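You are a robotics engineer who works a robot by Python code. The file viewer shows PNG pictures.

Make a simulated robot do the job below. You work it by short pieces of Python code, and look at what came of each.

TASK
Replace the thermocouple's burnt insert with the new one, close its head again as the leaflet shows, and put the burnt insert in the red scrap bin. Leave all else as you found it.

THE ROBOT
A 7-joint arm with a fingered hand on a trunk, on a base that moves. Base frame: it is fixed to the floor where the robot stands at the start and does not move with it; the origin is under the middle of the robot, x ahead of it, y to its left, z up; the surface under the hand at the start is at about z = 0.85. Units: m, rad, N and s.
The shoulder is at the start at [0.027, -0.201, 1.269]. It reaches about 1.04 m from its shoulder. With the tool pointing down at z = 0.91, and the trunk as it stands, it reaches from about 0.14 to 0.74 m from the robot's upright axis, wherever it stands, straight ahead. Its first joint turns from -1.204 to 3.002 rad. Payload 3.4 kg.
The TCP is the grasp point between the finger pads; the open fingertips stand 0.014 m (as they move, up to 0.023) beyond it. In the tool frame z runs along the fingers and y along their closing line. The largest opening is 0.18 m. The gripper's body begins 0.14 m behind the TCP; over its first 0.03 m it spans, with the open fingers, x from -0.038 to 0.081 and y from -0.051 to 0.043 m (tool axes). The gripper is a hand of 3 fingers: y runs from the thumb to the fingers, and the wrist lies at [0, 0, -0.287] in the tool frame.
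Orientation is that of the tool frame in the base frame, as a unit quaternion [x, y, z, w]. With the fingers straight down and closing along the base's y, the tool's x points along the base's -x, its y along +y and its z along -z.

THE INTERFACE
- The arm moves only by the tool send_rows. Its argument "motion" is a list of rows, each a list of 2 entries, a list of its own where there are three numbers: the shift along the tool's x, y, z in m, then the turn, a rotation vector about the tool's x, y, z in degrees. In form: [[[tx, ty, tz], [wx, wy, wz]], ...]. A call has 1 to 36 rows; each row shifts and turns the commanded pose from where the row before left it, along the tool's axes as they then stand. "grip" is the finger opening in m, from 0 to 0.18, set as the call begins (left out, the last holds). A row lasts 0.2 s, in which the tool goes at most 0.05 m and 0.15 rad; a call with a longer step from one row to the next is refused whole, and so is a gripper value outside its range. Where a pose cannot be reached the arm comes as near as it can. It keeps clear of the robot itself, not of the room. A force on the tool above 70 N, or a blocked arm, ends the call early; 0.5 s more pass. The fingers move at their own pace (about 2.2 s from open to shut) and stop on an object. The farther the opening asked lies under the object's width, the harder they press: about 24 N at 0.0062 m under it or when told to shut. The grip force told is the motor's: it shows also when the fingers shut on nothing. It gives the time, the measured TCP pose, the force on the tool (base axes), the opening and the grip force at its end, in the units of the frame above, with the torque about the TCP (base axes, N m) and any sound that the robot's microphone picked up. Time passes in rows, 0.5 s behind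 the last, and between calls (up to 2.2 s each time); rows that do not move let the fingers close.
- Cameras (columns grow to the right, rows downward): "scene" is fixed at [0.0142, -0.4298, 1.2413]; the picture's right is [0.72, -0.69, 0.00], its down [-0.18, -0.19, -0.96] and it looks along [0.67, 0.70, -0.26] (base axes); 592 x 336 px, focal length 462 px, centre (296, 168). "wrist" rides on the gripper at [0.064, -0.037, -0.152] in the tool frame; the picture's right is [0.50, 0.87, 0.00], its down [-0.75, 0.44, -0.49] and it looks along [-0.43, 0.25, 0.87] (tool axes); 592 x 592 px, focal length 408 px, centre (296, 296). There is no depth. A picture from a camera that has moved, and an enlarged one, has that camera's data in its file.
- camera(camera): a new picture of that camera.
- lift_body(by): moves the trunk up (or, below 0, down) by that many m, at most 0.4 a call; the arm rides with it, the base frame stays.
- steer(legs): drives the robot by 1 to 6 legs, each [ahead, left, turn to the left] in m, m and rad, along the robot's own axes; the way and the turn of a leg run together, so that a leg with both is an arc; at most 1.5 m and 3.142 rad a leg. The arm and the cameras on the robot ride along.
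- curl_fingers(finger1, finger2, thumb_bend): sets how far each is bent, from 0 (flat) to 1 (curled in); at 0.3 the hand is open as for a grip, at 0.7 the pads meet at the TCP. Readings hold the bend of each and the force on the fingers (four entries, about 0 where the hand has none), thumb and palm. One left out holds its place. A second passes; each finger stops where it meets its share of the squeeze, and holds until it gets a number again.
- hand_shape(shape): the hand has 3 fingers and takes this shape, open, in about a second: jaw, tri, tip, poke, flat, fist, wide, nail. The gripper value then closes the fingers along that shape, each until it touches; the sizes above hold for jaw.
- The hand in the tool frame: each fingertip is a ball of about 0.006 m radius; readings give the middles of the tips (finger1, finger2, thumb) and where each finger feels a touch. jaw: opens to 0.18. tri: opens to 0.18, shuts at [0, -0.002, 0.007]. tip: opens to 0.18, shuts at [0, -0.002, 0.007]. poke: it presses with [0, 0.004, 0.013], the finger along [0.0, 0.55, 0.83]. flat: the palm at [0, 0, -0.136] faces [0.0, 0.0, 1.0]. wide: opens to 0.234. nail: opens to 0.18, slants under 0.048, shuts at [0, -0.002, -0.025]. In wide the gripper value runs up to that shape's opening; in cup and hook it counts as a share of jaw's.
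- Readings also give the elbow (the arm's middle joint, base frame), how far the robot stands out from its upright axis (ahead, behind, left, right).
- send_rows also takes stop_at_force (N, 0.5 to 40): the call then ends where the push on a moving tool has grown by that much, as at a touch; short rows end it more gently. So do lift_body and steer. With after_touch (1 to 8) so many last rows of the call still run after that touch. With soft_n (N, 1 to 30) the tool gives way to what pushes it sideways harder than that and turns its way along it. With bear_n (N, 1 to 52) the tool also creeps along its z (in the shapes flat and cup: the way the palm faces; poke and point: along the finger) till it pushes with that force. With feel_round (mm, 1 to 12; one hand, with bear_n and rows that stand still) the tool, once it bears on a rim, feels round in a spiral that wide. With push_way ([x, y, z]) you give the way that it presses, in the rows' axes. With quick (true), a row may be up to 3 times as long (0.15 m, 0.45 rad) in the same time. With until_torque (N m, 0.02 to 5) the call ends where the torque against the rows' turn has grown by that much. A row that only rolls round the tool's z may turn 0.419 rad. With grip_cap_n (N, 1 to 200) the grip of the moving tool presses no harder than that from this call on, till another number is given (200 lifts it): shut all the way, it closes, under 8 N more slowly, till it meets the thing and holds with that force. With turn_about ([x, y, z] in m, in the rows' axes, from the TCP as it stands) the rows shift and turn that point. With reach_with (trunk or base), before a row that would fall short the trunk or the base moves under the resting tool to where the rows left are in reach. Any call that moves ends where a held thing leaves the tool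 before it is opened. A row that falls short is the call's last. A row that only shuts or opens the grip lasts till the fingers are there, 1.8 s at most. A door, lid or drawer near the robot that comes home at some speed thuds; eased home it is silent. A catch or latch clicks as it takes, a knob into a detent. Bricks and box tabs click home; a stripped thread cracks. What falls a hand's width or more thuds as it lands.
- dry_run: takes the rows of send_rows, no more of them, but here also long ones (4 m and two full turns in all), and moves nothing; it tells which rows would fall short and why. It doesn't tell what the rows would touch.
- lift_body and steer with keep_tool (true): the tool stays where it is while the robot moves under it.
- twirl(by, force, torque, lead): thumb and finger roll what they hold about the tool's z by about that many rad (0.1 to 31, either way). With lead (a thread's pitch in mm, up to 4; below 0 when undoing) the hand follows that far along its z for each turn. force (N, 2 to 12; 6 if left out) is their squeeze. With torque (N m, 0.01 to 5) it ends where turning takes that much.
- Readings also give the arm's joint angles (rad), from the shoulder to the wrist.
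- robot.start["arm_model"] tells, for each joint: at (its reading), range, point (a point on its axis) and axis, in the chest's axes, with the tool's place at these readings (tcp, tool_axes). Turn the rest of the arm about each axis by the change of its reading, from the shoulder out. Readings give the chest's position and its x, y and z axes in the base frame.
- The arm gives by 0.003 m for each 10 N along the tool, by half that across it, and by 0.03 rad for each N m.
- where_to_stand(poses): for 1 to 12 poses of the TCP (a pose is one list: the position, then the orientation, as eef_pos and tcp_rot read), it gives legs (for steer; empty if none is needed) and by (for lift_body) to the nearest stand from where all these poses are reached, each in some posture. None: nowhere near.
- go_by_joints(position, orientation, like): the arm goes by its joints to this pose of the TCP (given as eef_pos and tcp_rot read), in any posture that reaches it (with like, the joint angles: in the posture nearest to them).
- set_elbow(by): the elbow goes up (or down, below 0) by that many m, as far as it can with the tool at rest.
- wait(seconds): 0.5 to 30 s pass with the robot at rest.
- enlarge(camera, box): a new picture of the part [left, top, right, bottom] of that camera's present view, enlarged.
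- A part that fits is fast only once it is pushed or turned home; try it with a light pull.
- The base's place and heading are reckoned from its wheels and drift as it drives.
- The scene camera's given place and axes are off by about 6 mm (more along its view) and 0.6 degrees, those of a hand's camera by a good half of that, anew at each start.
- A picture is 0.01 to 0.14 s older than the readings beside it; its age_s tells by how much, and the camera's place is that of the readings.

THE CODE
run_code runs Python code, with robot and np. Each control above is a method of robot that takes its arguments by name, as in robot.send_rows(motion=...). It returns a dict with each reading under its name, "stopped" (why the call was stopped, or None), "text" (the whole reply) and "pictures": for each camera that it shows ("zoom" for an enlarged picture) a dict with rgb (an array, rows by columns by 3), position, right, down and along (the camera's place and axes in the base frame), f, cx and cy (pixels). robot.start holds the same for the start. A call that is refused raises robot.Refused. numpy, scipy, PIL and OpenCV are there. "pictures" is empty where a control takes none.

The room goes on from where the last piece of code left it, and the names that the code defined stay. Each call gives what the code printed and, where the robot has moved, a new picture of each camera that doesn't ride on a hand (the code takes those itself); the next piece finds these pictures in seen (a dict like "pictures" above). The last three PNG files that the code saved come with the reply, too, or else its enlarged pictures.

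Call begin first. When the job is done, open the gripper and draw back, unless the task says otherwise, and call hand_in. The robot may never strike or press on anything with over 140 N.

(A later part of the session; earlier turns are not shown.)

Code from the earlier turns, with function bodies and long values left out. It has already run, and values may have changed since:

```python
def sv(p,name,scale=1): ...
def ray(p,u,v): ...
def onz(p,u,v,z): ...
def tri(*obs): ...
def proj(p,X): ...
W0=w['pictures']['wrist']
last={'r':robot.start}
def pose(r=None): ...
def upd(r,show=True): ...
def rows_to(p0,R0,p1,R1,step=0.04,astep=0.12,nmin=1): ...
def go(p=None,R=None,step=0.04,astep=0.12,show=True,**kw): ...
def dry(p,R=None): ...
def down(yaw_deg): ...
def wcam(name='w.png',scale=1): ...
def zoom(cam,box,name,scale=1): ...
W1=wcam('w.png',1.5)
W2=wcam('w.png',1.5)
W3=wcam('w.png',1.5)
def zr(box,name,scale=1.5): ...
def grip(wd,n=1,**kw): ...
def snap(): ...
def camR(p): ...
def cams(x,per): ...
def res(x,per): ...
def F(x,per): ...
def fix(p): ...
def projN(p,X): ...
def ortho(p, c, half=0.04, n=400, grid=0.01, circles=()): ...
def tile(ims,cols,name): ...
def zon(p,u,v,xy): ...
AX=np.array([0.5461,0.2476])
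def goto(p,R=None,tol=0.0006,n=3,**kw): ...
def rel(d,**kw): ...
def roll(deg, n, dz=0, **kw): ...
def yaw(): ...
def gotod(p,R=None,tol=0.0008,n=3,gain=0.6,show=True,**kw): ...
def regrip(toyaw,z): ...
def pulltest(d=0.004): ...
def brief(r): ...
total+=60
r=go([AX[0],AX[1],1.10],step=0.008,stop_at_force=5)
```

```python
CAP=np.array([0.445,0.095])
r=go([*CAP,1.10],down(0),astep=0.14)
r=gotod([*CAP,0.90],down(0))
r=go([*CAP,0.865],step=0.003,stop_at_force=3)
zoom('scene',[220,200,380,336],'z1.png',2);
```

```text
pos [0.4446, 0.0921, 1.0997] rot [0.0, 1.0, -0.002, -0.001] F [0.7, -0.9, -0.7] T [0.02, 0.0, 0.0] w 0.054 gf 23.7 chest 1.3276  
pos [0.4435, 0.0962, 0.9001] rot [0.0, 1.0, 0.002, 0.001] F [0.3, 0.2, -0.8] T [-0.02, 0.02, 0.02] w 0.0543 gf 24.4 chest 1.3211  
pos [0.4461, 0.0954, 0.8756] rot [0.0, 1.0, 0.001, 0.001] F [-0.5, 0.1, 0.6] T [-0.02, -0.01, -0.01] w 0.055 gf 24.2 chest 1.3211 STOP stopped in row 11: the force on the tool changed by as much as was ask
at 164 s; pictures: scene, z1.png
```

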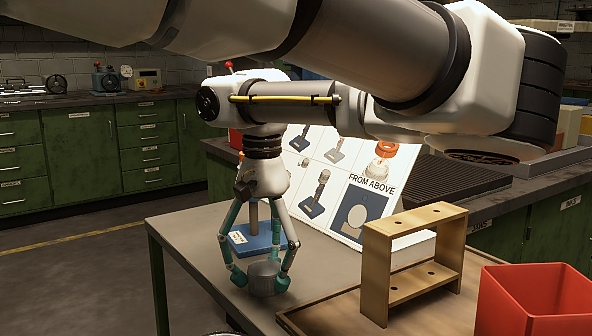

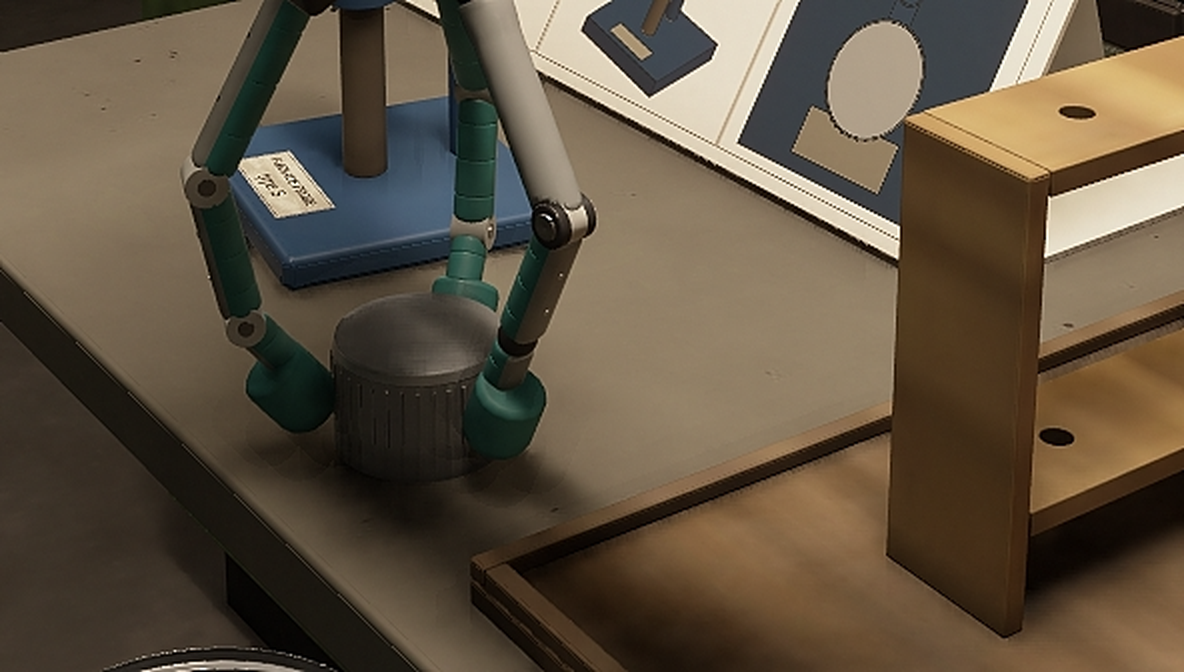

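```python
print(last['r']['elbow'])
CAP=pose()[0].copy()
grip(0.08)
r=go([CAP[0],CAP[1],0.95],step=0.02)
r=go([CAP[0],CAP[1],1.10])
r=gotod([*AX,1.09],down(0))
print(r['elbow'],r['joint angles'])
def wz(X,half=0.04):
    p=fix(snap()); u,v=proj(p,X); d=(np.array(X)-p['position'])@p['along']; h=max(50,half/d*p['f'])
    u=np.clip(u,h,592-h);v=np.clip(v,h,592-h)
    return fix(robot.enlarge(camera='wrist',box=[int(u-h),int(v-h),int(u+h),int(v+h)])['pictures']['zoom'])
pr=wz([*AX,1.035]); sv(pr,'z1.png',1.5)
tile([ortho(pr,[*AX,1.035],0.035,600,circles=[0.024])],1,'a.png')
Sr=zoom('scene',[215,115,305,185],'z2.png',2);
```

```text
[0.3862, -0.2673, 1.2012]
w 0.0796 gf 0.0 tips [[0.04, 0.023, 0.0073], [-0.0405, 0.0227, 0.0066], [0.0003, -0.0459, 0.0068]] ff [0.0, 0.0, 0.0, 0.0, 0.0, 0.0] F [-0.2, 0.9, -0.6] T [0.0, 0.02, 0.0] None
pos [0.4457, 0.0962, 0.9505] rot [0.001, 1.0, 0.0, -0.002] F [-0.7, 0.0, -0.3] T [0.0, 0.01, 0.0] w 0.0795 gf 0.1 chest 1.3143  
pos [0.4457, 0.0995, 1.0969] rot [0.001, 1.0, 0.0, -0.002] F [0.5, 0.3, 0.0] T [0.05, -0.02, 0.01] w 0.0795 gf 0.1 chest 1.3056  
pos [0.5473, 0.2468, 1.089] rot [-0.001, 1.0, 0.001, -0.003] F [-1.2, -0.2, 0.3] T [0.0, 0.0, 0.01] w 0.0795 gf 0.0 chest 1.3056  
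[0.3912, -0.0863, 1.3234] [1.632, -0.223, -1.422, 1.187, 1.567, -1.716, -0.157]
at 172 s; pictures: scene, z1.png, a.png, z2.png
```

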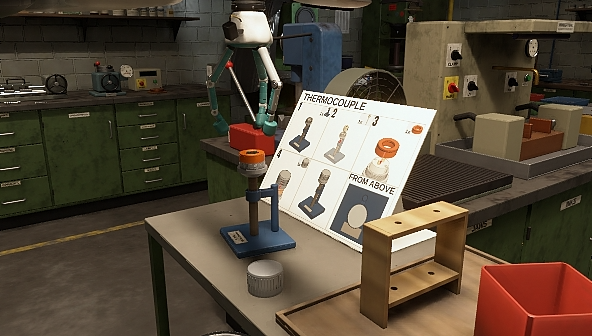

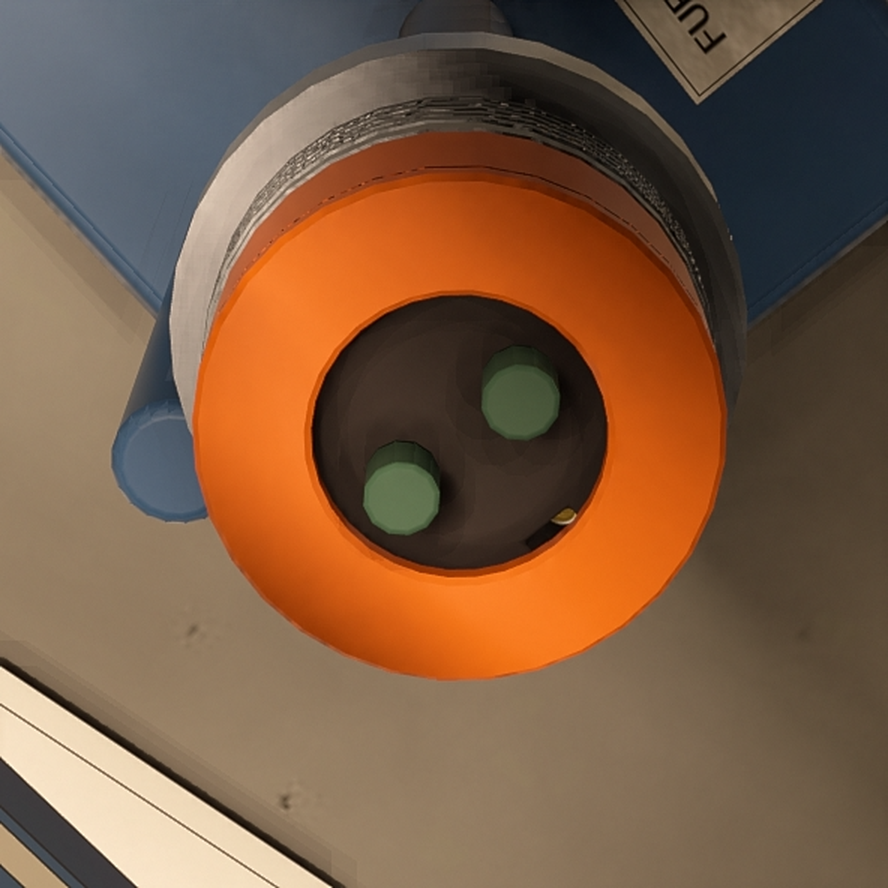

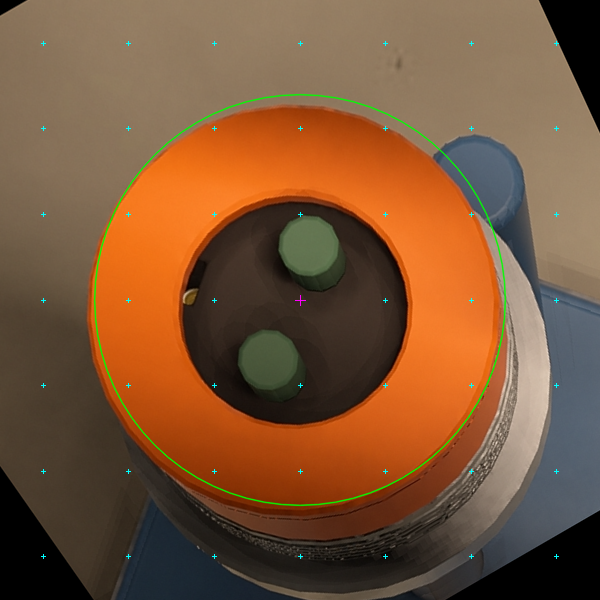

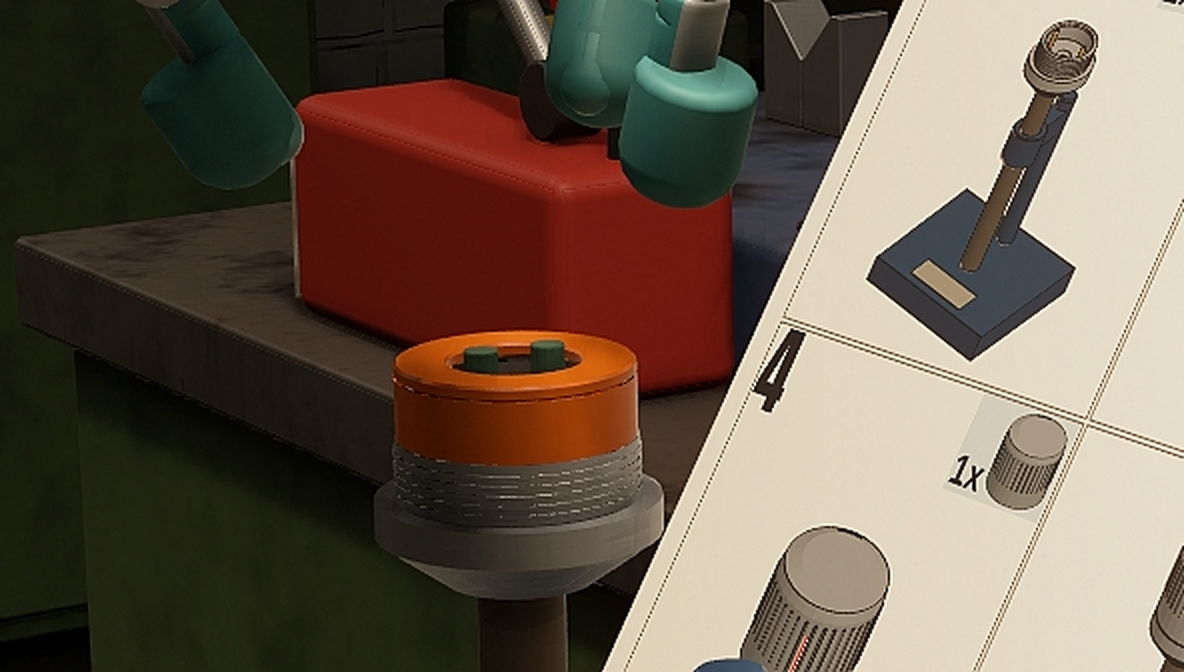

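```python
grip(0.07)
r=gotod([*AX,1.0362],down(0),step=0.012)
r=grip(0.0,n=3,grip_cap_n=10); print(r['touch'] if 'touch' in r else None); brief(r)
zoom('scene',[215,115,305,185],'z1.png',1.5);
RINGZ=pose()[0].copy()
r=go(pose()[0]+[0,0,0.02],step=0.002,stop_at_force=4)
zoom('scene',[215,115,305,185],'z2.png',1.5);
```

```text
w 0.0689 gf 0.1 tips [[0.0357, 0.021, 0.0074], [-0.0358, 0.0209, 0.0068], [0.0001, -0.0412, 0.0066]] ff [0.1, 0.0, 0.0, 0.0, 0.0, 0.1] F [-0.1, 0.4, -1.0] T [0.04, 0.0, 0.03] None
pos [0.5456, 0.248, 1.0355] rot [0.0, 1.0, -0.002, -0.003] F [-0.6, 0.0, -0.4] T [0.02, -0.02, -0.01] w 0.069 gf 0.1 chest 1.3056  
w 0.0429 gf 10.2 tips [[0.0241, 0.0145, 0.0066], [-0.0248, 0.0146, 0.0074], [-0.0004, -0.0272, 0.0068]] ff [8.8, 9.1, 0.0, 0.0, 10.1, 0.1] F [-0.2, -1.3, 0.3] T [-0.01, -0.03, 0.0] None
[[0.0205, 0.0117, 0.0066], [-0.0208, 0.0127, 0.0072], [-0.0009, -0.0239, 0.0071]]
pos [0.5456, 0.2478, 1.0353] rot [0.0, 1.0, -0.001, -0.003] F [-0.2, -1.3, 0.3] T [-0.01, -0.03, 0.0] w 0.0429 gf 10.2 chest 1.3056  
pos [0.5469, 0.2475, 1.0351] rot [0.0, 1.0, -0.001, -0.003] F [0.3, 0.4, 0.0] T [0.01, 0.03, 0.01] w 0.0431 gf 9.8 chest 1.3056 STOP stopped in row 4: the force on the tool changed by as much as was aske ['heard: pop']
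at 179 s; pictures: scene, z1.png, z2.png
```

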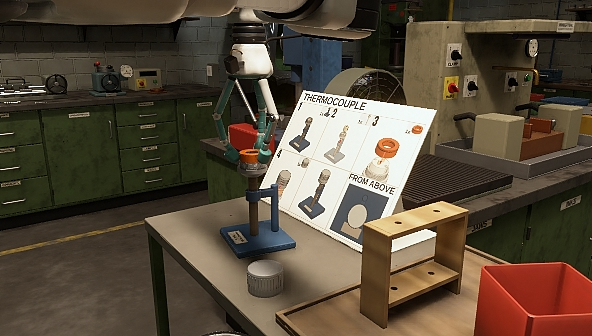

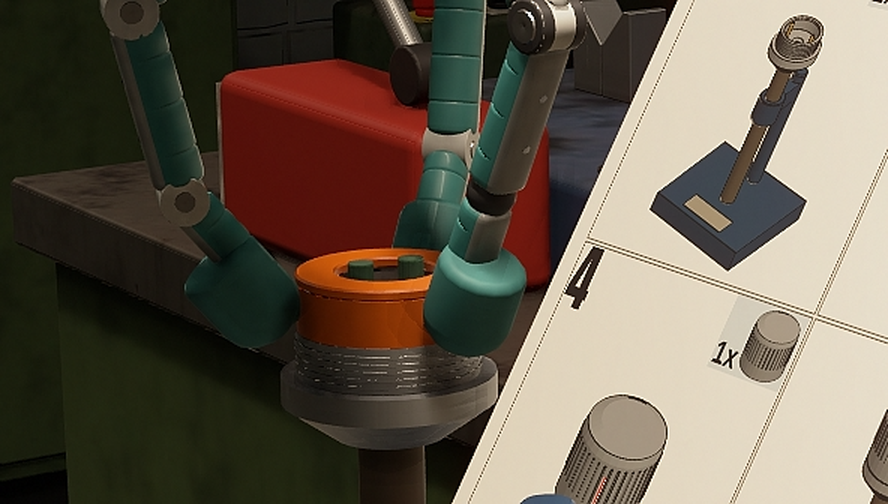

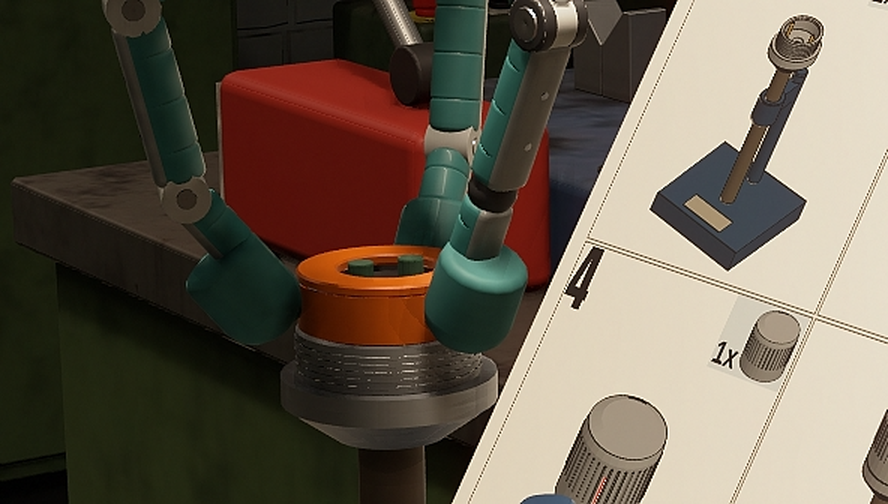

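```python
r=go([AX[0],AX[1],1.055],step=0.002,stop_at_force=6)
zoom('scene',[215,115,305,185],'z2.png',2);
```

```text
pos [0.5451, 0.2462, 1.0571] rot [0.0, 1.0, -0.001, -0.003] F [0.6, 0.5, 0.0] T [0.03, 0.0, 0.0] w 0.0431 gf 9.3 chest 1.3056
at 182 s; pictures: scene, z2.png
```

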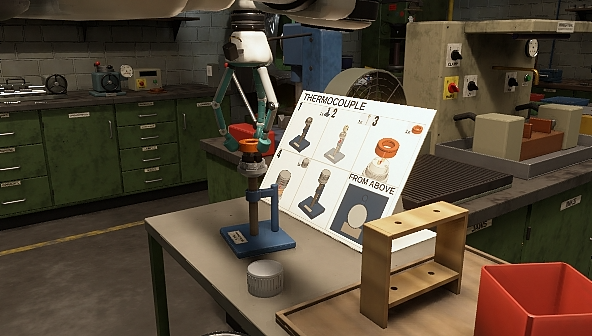

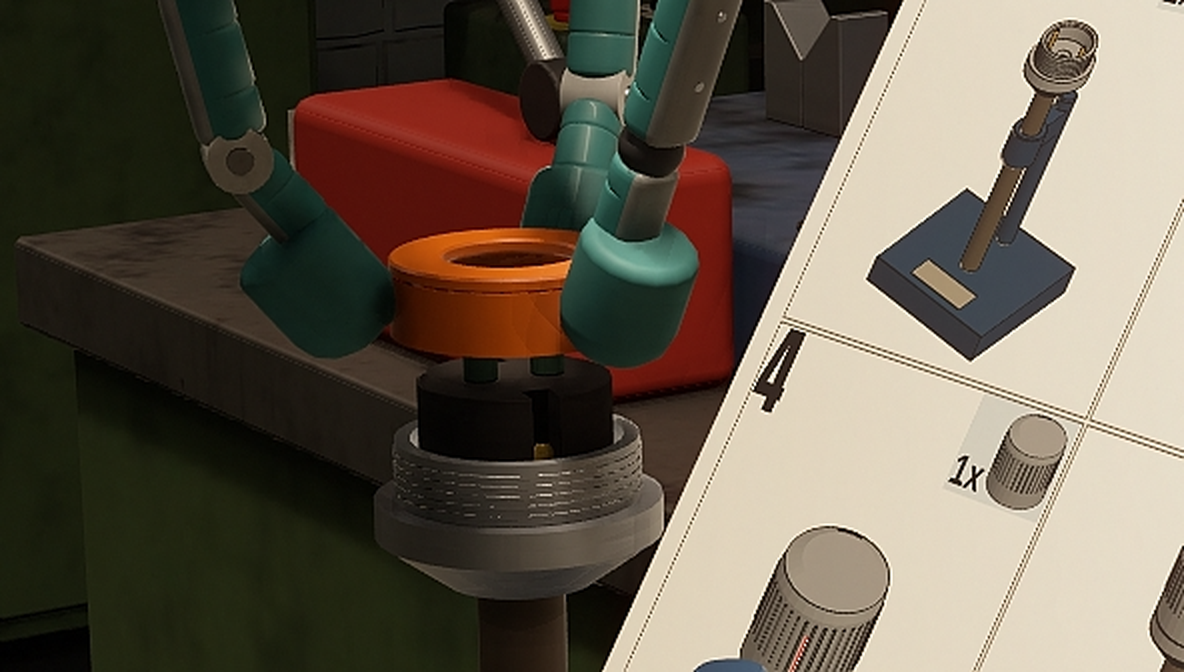

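```python
r=go([AX[0],AX[1],1.09],step=0.02)
r=go([0.55,0.085,1.09])
r=gotod([0.555,0.085,0.885],down(0))
print(r['elbow'])
r=go([0.555,0.085,0.855],step=0.002,stop_at_force=3)
zoom('scene',[240,190,400,310],'z1.png',2);
```

```text
pos [0.5465, 0.2497, 1.0906] rot [0.0, 1.0, -0.002, -0.003] F [0.4, 0.1, -0.2] T [-0.03, 0.0, -0.02] w 0.0431 gf 9.9 chest 1.3056  
pos [0.5514, 0.0869, 1.0879] rot [0.0, 1.0, -0.002, 0.0] F [0.1, -0.2, -1.1] T [0.0, -0.03, -0.01] w 0.0431 gf 10.2 chest 1.2952  
pos [0.5543, 0.0845, 0.8852] rot [0.004, 1.0, -0.002, -0.004] F [-0.5, 1.0, -0.3] T [-0.01, 0.0, -0.01] w 0.0431 gf 10.4 chest 1.2861  
[0.3993, -0.2463, 1.1956]
pos [0.5572, 0.0837, 0.8645] rot [0.005, 1.0, -0.001, -0.002] F [0.5, 0.0, 1.1] T [-0.01, -0.06, 0.01] w 0.0433 gf 9.9 chest 1.286 STOP stopped in row 13: the force on the tool changed by as much as was ask
at 191 s; pictures: scene, z1.png
```

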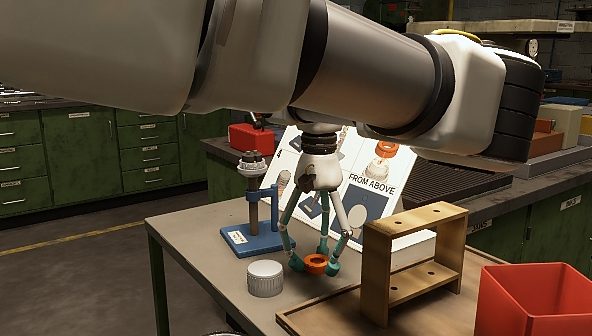

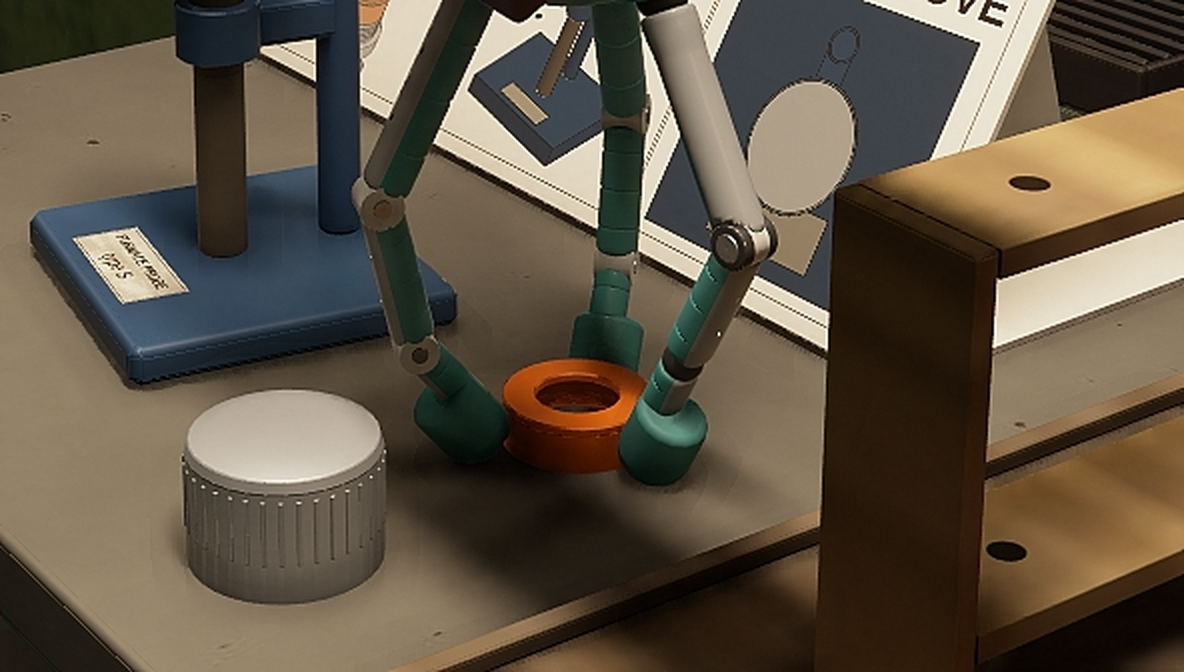

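```python
RING=pose()[0].copy()
rel([0,0,0.001])
grip(0.065)
r=go([RING[0],RING[1],0.92],step=0.015)
r=go([0.545,0.09,1.09])
r=gotod([*AX,1.075],down(0))
old=[]
for yw in [0,-90]:
    gotod([*AX,1.075],down(yw),astep=0.14)
    old.append(wz([*AX,1.03],0.035))
tile([ortho(p,[*AX,1.032],0.03,600,circles=[0.019]) for p in old],2,'a.png')
tile([p['rgb'] for p in old],2,'b.png')
Sold=zoom('scene',[230,140,275,185],'z2.png',2);
```

```text
pos [0.5582, 0.0816, 0.8654] rot [0.005, 1.0, -0.001, -0.002] F [1.0, 0.6, -0.2] T [-0.04, 0.03, 0.0] w 0.0433 gf 9.6 chest 1.286  
w 0.0644 gf 0.1 tips [[0.033, 0.019, 0.0072], [-0.0329, 0.0183, 0.0069], [-0.0002, -0.0388, 0.0066]] ff [0.1, 0.0, 0.0, 0.0, 0.0, 0.0] F [0.1, 0.0, 0.0] T [0.0, -0.06, 0.02] None
pos [0.5549, 0.0839, 0.9208] rot [0.005, 1.0, 0.0, -0.002] F [0.9, 0.8, 0.7] T [0.01, 0.0, 0.04] w 0.0645 gf 0.0 chest 1.2783  
pos [0.5497, 0.0877, 1.0912] rot [0.004, 1.0, -0.002, -0.004] F [0.0, 0.6, 1.0] T [0.0, 0.01, -0.01] w 0.0645 gf 0.1 chest 1.2636  
pos [0.5489, 0.2476, 1.0762] rot [-0.001, 1.0, 0.001, 0.001] F [0.3, 0.5, -0.4] T [0.01, -0.02, 0.01] w 0.0645 gf 0.1 chest 1.2542  
pos [0.5461, 0.2492, 1.0747] rot [-0.001, 1.0, 0.002, -0.001] F [0.0, -0.6, 0.2] T [-0.02, 0.01, 0.01] w 0.0645 gf 0.1 chest 1.2542  
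pos [0.5462, 0.2488, 1.0749] rot [0.707, 0.707, -0.001, -0.001] F [-0.3, 0.0, -0.2] T [0.04, 0.02, -0.02] w 0.0645 gf 0.1 chest 1.2505
at 208 s; pictures: scene, a.png, b.png, z2.png
```

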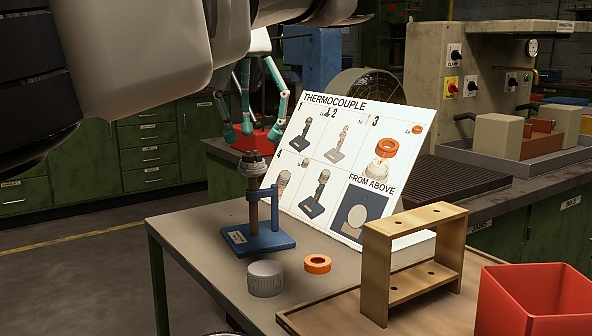

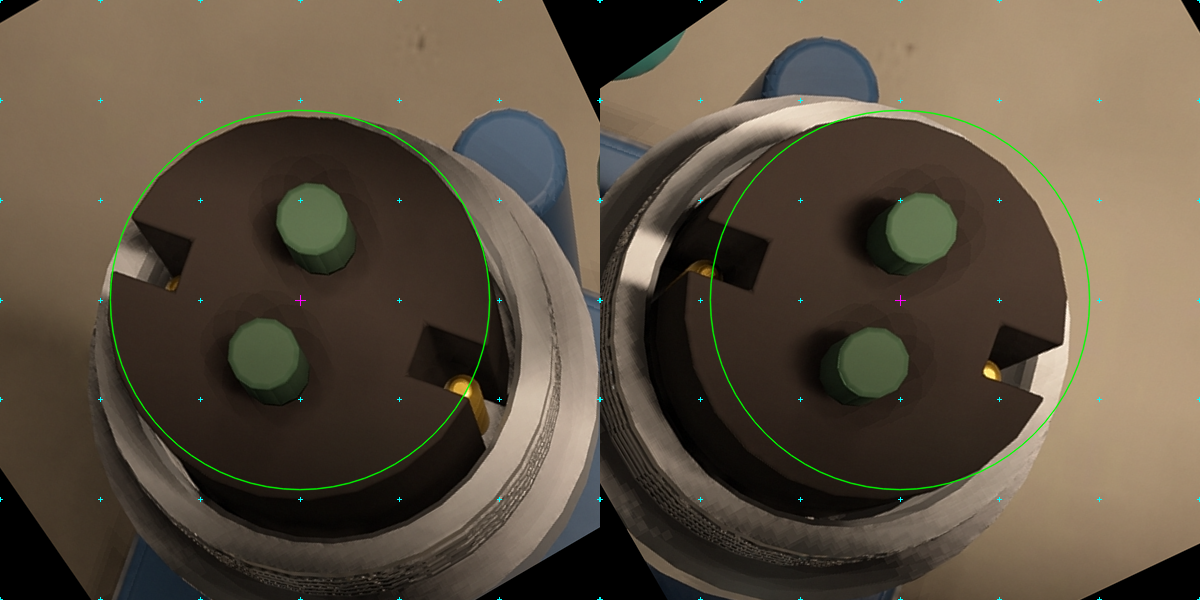

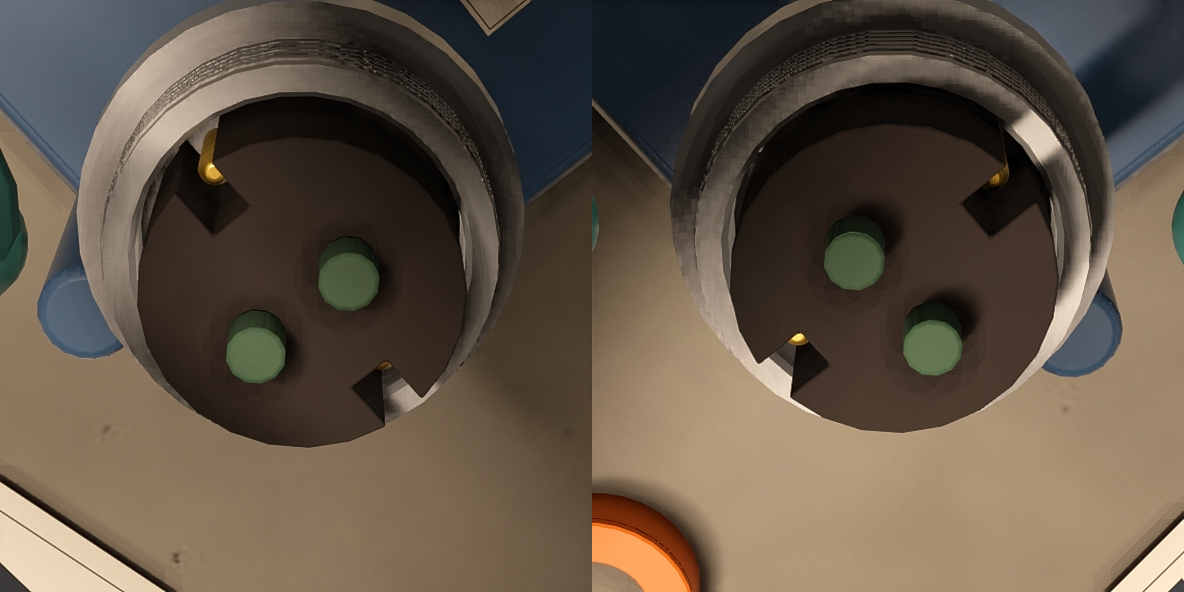

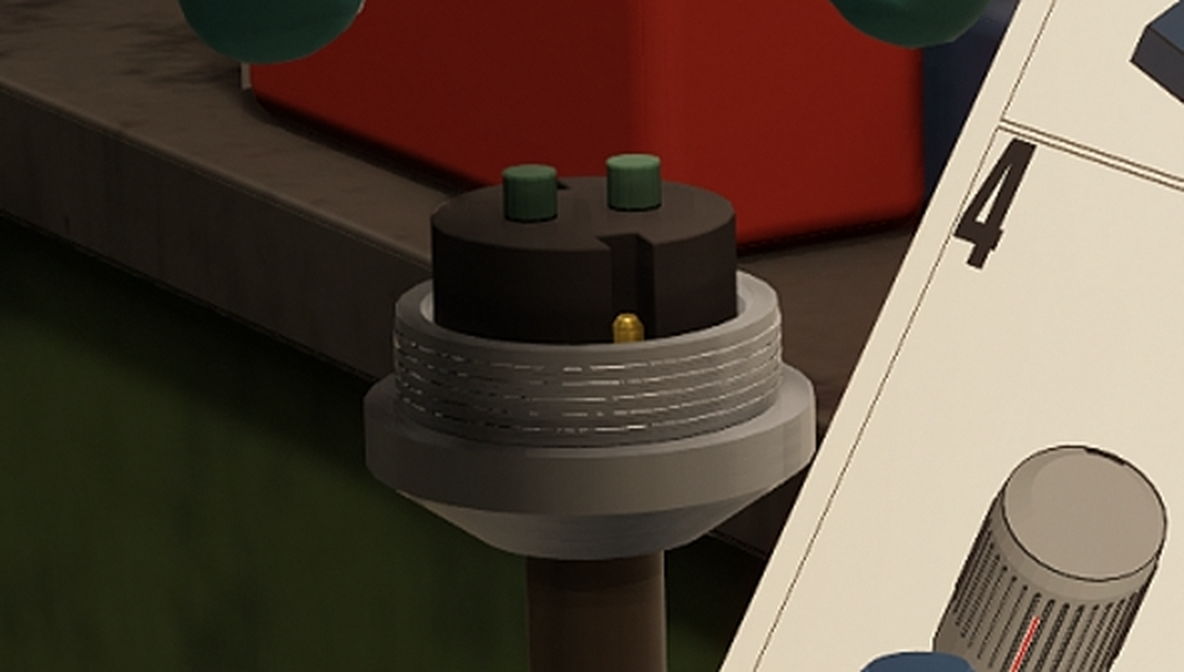

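```python
def wz(X,half=0.04,wait=1.0):
    if wait: upd(robot.wait(seconds=wait),False)
    p=fix(snap()); u,v=proj(p,X); d=(np.array(X)-p['position'])@p['along']; h=max(50,half/d*p['f'])
    u=np.clip(u,h,592-h);v=np.clip(v,h,592-h)
    return fix(robot.enlarge(camera='wrist',box=[int(u-h),int(v-h),int(u+h),int(v+h)])['pictures']['zoom'])
old=[]
for yw in [-90,0,90,-150]:
    roll(yw-yaw(),max(1,int(abs(yw-yaw())/20)+1))
    old.append(wz([*AX,1.03],0.035)); brief(last['r'])
tile([ortho(p,[*AX,1.032],0.03,600,circles=[0.019]) for p in old],2,'a.png')
```

```text
yaw -90.0 pos [0.546, 0.2485, 1.075] rot [0.707, 0.707, 0.0, -0.001] F [-0.2, 0.1, 0.2] T [0.01, 0.01, 0.02] w 0.0645 gf 0.0 chest 1.2505  
pos [0.5461, 0.2484, 1.075] rot [0.707, 0.707, -0.001, -0.001] F [-0.2, -0.4, -1.1] T [-0.02, 0.02, 0.02] w 0.0645 gf 0.0 chest 1.2505  
yaw 0.2 pos [0.5459, 0.2448, 1.0758] rot [-0.002, 1.0, 0.0, 0.001] F [0.4, 0.3, -0.5] T [0.0, -0.01, -0.01] w 0.0645 gf 0.1 chest 1.2436  
pos [0.546, 0.2444, 1.0759] rot [-0.002, 1.0, -0.001, 0.002] F [0.1, -0.3, 0.1] T [0.0, 0.01, 0.0] w 0.0645 gf 0.0 chest 1.2436  
yaw 90.0 pos [0.5461, 0.2454, 1.0735] rot [-0.707, 0.707, 0.0, -0.002] F [0.1, -0.7, 0.4] T [0.01, 0.0, -0.03] w 0.0645 gf 0.1 chest 1.249  
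pos [0.5469, 0.2465, 1.0742] rot [-0.706, 0.708, 0.0, -0.001] F [-1.0, -0.2, -0.2] T [-0.01, -0.01, -0.01] w 0.0645 gf 0.2 chest 1.249  
yaw -149.7 pos [0.5456, 0.2474, 1.0762] rot [0.965, 0.261, 0.001, -0.001] F [0.3, -0.6, 0.3] T [-0.01, -0.01, -0.02] w 0.0645 gf 0.0 chest 1.2404  
pos [0.5452, 0.2479, 1.0753] rot [0.966, 0.26, 0.0, -0.002] F [-0.5, 0.3, -0.2] T [0.02, -0.02, -0.02] w 0.0645 gf 0.0 chest 1.2404
at 218 s; pictures: scene, a.png
```

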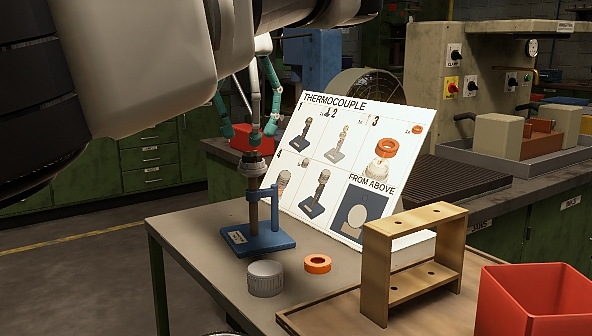

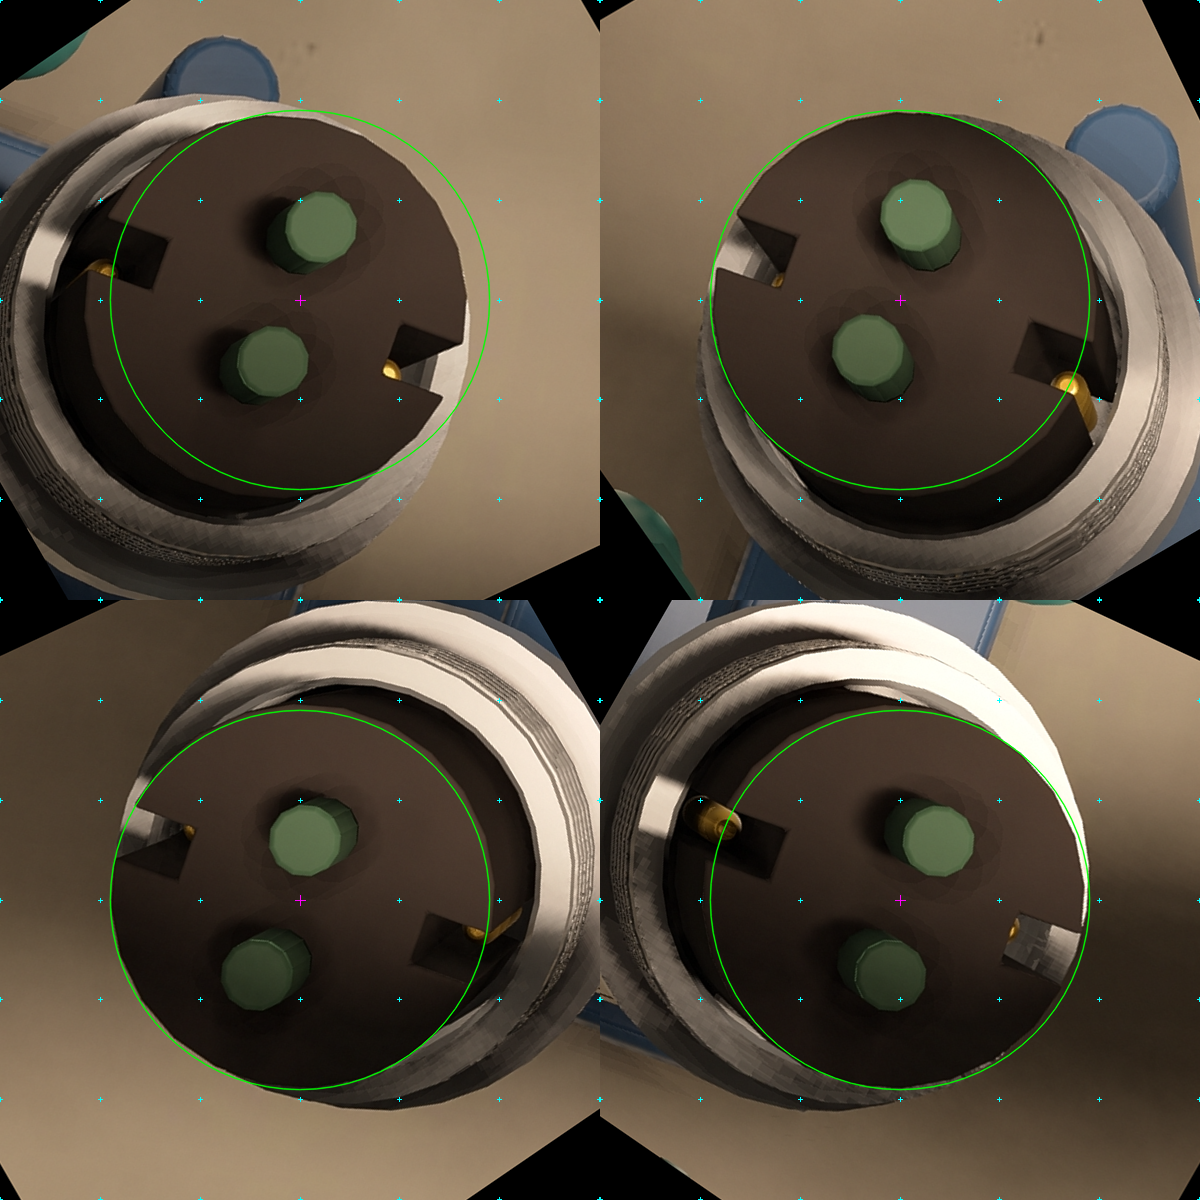

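```python
roll(10-yaw(),8)
r=gotod([*AX,1.05],down(10),grip=0.056)
r=gotod([*AX,1.0355],down(10),step=0.005,stop_at_force=4)
r=grip(0.0,n=3,grip_cap_n=15); print(r.get('touch')); brief(r)
Gold=fix(snap()); sv(Gold,'w.png')
OLDP=pose()
zoom('scene',[215,115,305,185],'z1.png',1.5);
r=go(pose()[0]+[0,0,0.02],step=0.002,stop_at_force=10)
zoom('scene',[215,115,305,185],'z2.png',1.5);
```

```text
yaw 10.2 pos [0.5466, 0.2477, 1.0747] rot [-0.089, 0.996, -0.001, 0.0] F [0.3, 0.6, 0.3] T [-0.02, 0.01, 0.0] w 0.0645 gf 0.1 chest 1.2423  
pos [0.5473, 0.2483, 1.0505] rot [-0.088, 0.996, 0.001, -0.001] F [-0.8, 0.1, -0.2] T [-0.01, 0.03, 0.03] w 0.0564 gf 0.0 chest 1.2373  
pos [0.5468, 0.2461, 1.0363] rot [-0.084, 0.996, 0.001, 0.003] F [-0.5, 0.6, 0.6] T [-0.02, 0.03, 0.04] w 0.0564 gf 0.0 chest 1.2373  
w 0.0353 gf 15.2 tips [[0.0197, 0.0124, 0.0071], [-0.0195, 0.0123, 0.007], [-0.0003, -0.0212, 0.006]] ff [13.1, 13.1, 0.0, 0.1, 13.6, 0.0] F [-1.2, 0.3, 0.8] T [0.01, 0.03, 0.02] None
[[0.0172, 0.0106, 0.0074], [-0.0176, 0.0102, 0.0073], [0.0012, -0.018, 0.0059]]
pos [0.5467, 0.2459, 1.0359] rot [-0.085, 0.996, 0.001, 0.002] F [-1.2, 0.3, 0.8] T [0.01, 0.03, 0.02] w 0.0353 gf 15.2 chest 1.2373  
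pos [0.5453, 0.2477, 1.0543] rot [-0.085, 0.996, 0.001, 0.003] F [-0.5, 0.3, -1.4] T [0.03, -0.03, -0.02] w 0.0356 gf 14.7 chest 1.2373
at 230 s; pictures: scene, w.png, z1.png, z2.png
```

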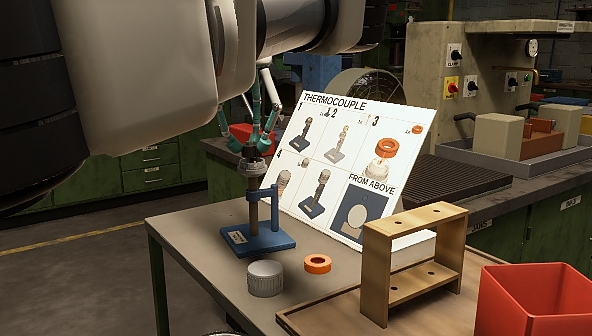

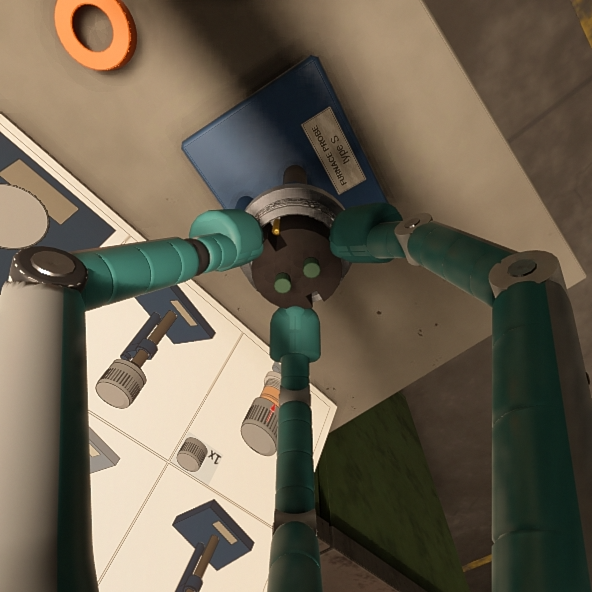

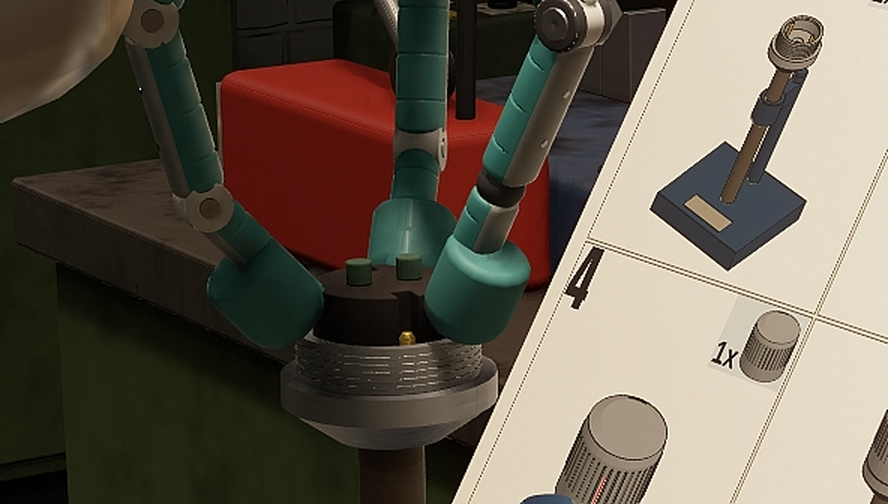

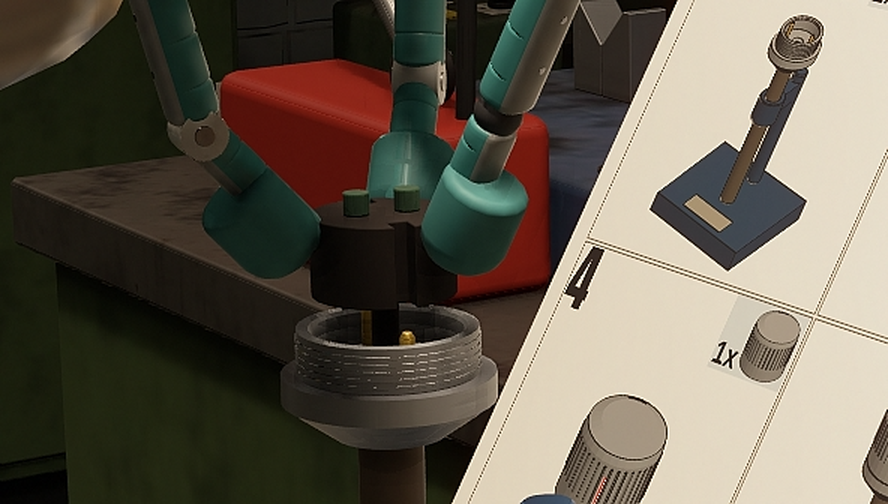

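```python
dry([*AX,1.22])
for z in [1.09,1.13,1.17,1.21]:
    r=go([AX[0],AX[1],z],step=0.005,stop_at_force=5)
    if r['stopped']: break
zoom('scene',[170,40,340,180],'z2.png',2);
wcam('w.png');
```

```text
every row is in reach
fingertips at the last pose, as now bent (base frame): [[0.527, 0.256, 1.214], [0.567, 0.263, 1.214], [0.552, 0.226, 1.215]]
pos [0.5472, 0.2487, 1.0895] rot [-0.085, 0.996, 0.001, 0.002] F [-0.2, -1.3, -0.8] T [0.0, -0.02, 0.0] w 0.0357 gf 15.3 chest 1.2373  
pos [0.546, 0.2462, 1.1313] rot [-0.085, 0.996, 0.002, 0.003] F [-0.4, 0.2, -1.0] T [-0.01, 0.03, 0.01] w 0.0357 gf 14.7 chest 1.2373  
pos [0.5483, 0.249, 1.1711] rot [-0.085, 0.996, 0.001, 0.003] F [-0.4, 0.5, -1.4] T [-0.02, -0.03, 0.0] w 0.0357 gf 15.0 chest 1.2343  
pos [0.5463, 0.2473, 1.2118] rot [-0.085, 0.996, 0.001, 0.002] F [-0.1, 0.4, -2.0] T [-0.02, 0.0, 0.0] w 0.0353 gf 14.9 chest 1.2345
at 239 s; pictures: scene, z2.png, w.png
```

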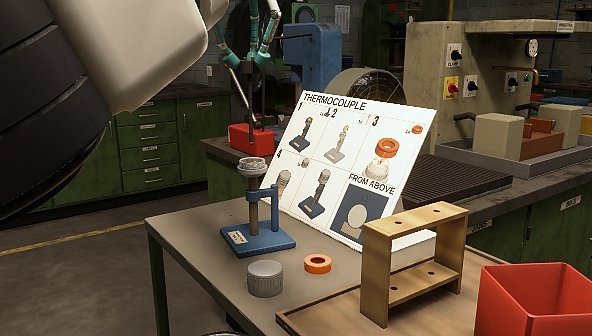

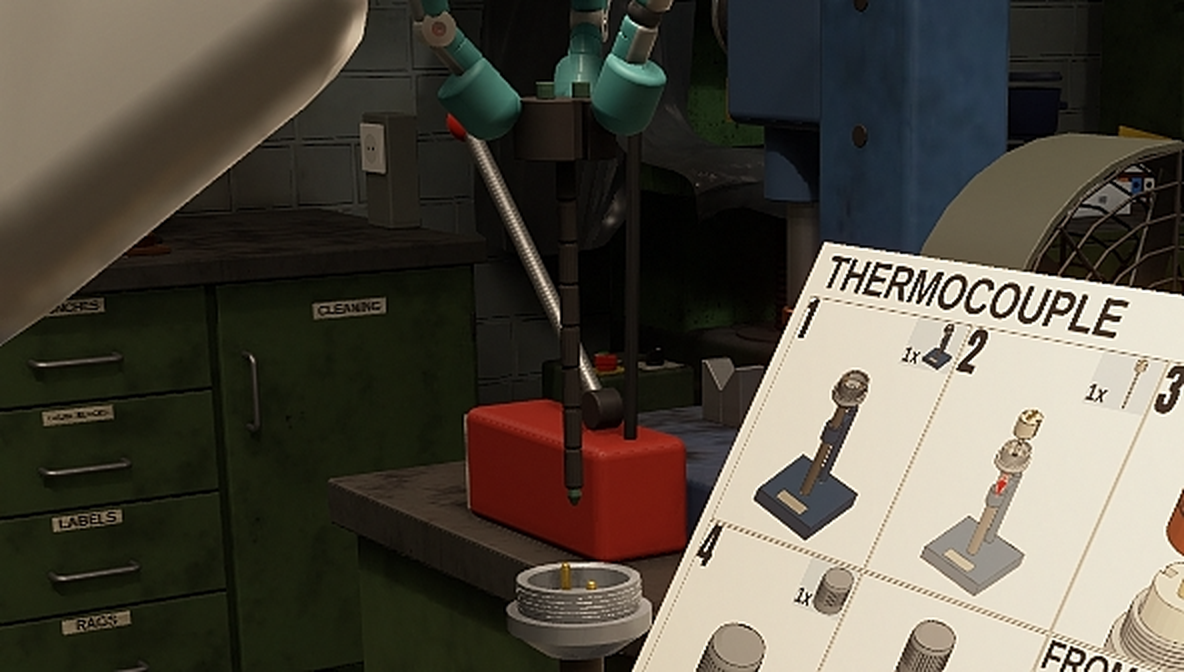

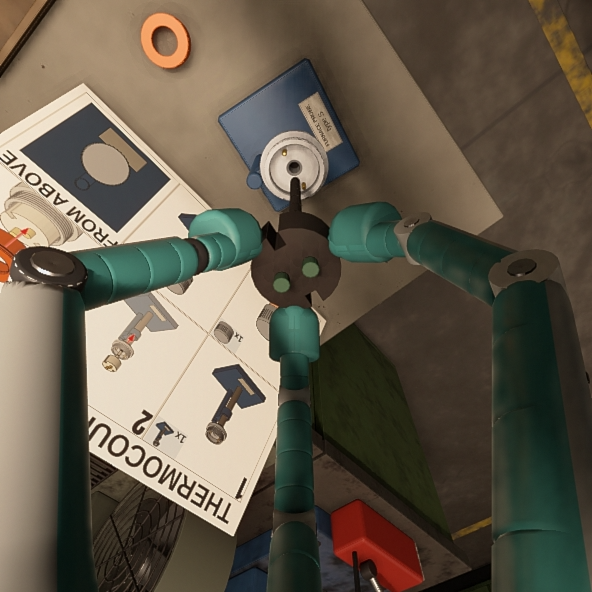

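```python
Hold=wz([*AX,1.02],0.04); sv(Hold,'z1.png',1.5)
Sx=zoom('scene',[170,40,340,180],'z2.png',1)
print('tip',zon(Sx,574/2,505/2,AX),'head top',zon(Sx,560/2,98/2,AX),'head bottom',zon(Sx,565/2,158/2,AX), pose()[0])
tile([ortho(fix(W1),[0.535,-0.295,0.975],0.1,500,grid=0.02),ortho(fix(W2),[0.535,-0.295,0.975],0.1,500,grid=0.02),ortho(fix(W1),[0.535,-0.295,0.862],0.1,500,grid=0.02),ortho(fix(W2),[0.535,-0.295,0.862],0.1,500,grid=0.02)],2,'a.png')
```

```text
tip [0.5457 0.2479 1.0521] head top [0.5447 0.2487 1.2091] head bottom [0.5457 0.2479 1.1869] [0.5463 0.2474 1.2116]
at 240 s; pictures: scene, z1.png, z2.png, a.png
```

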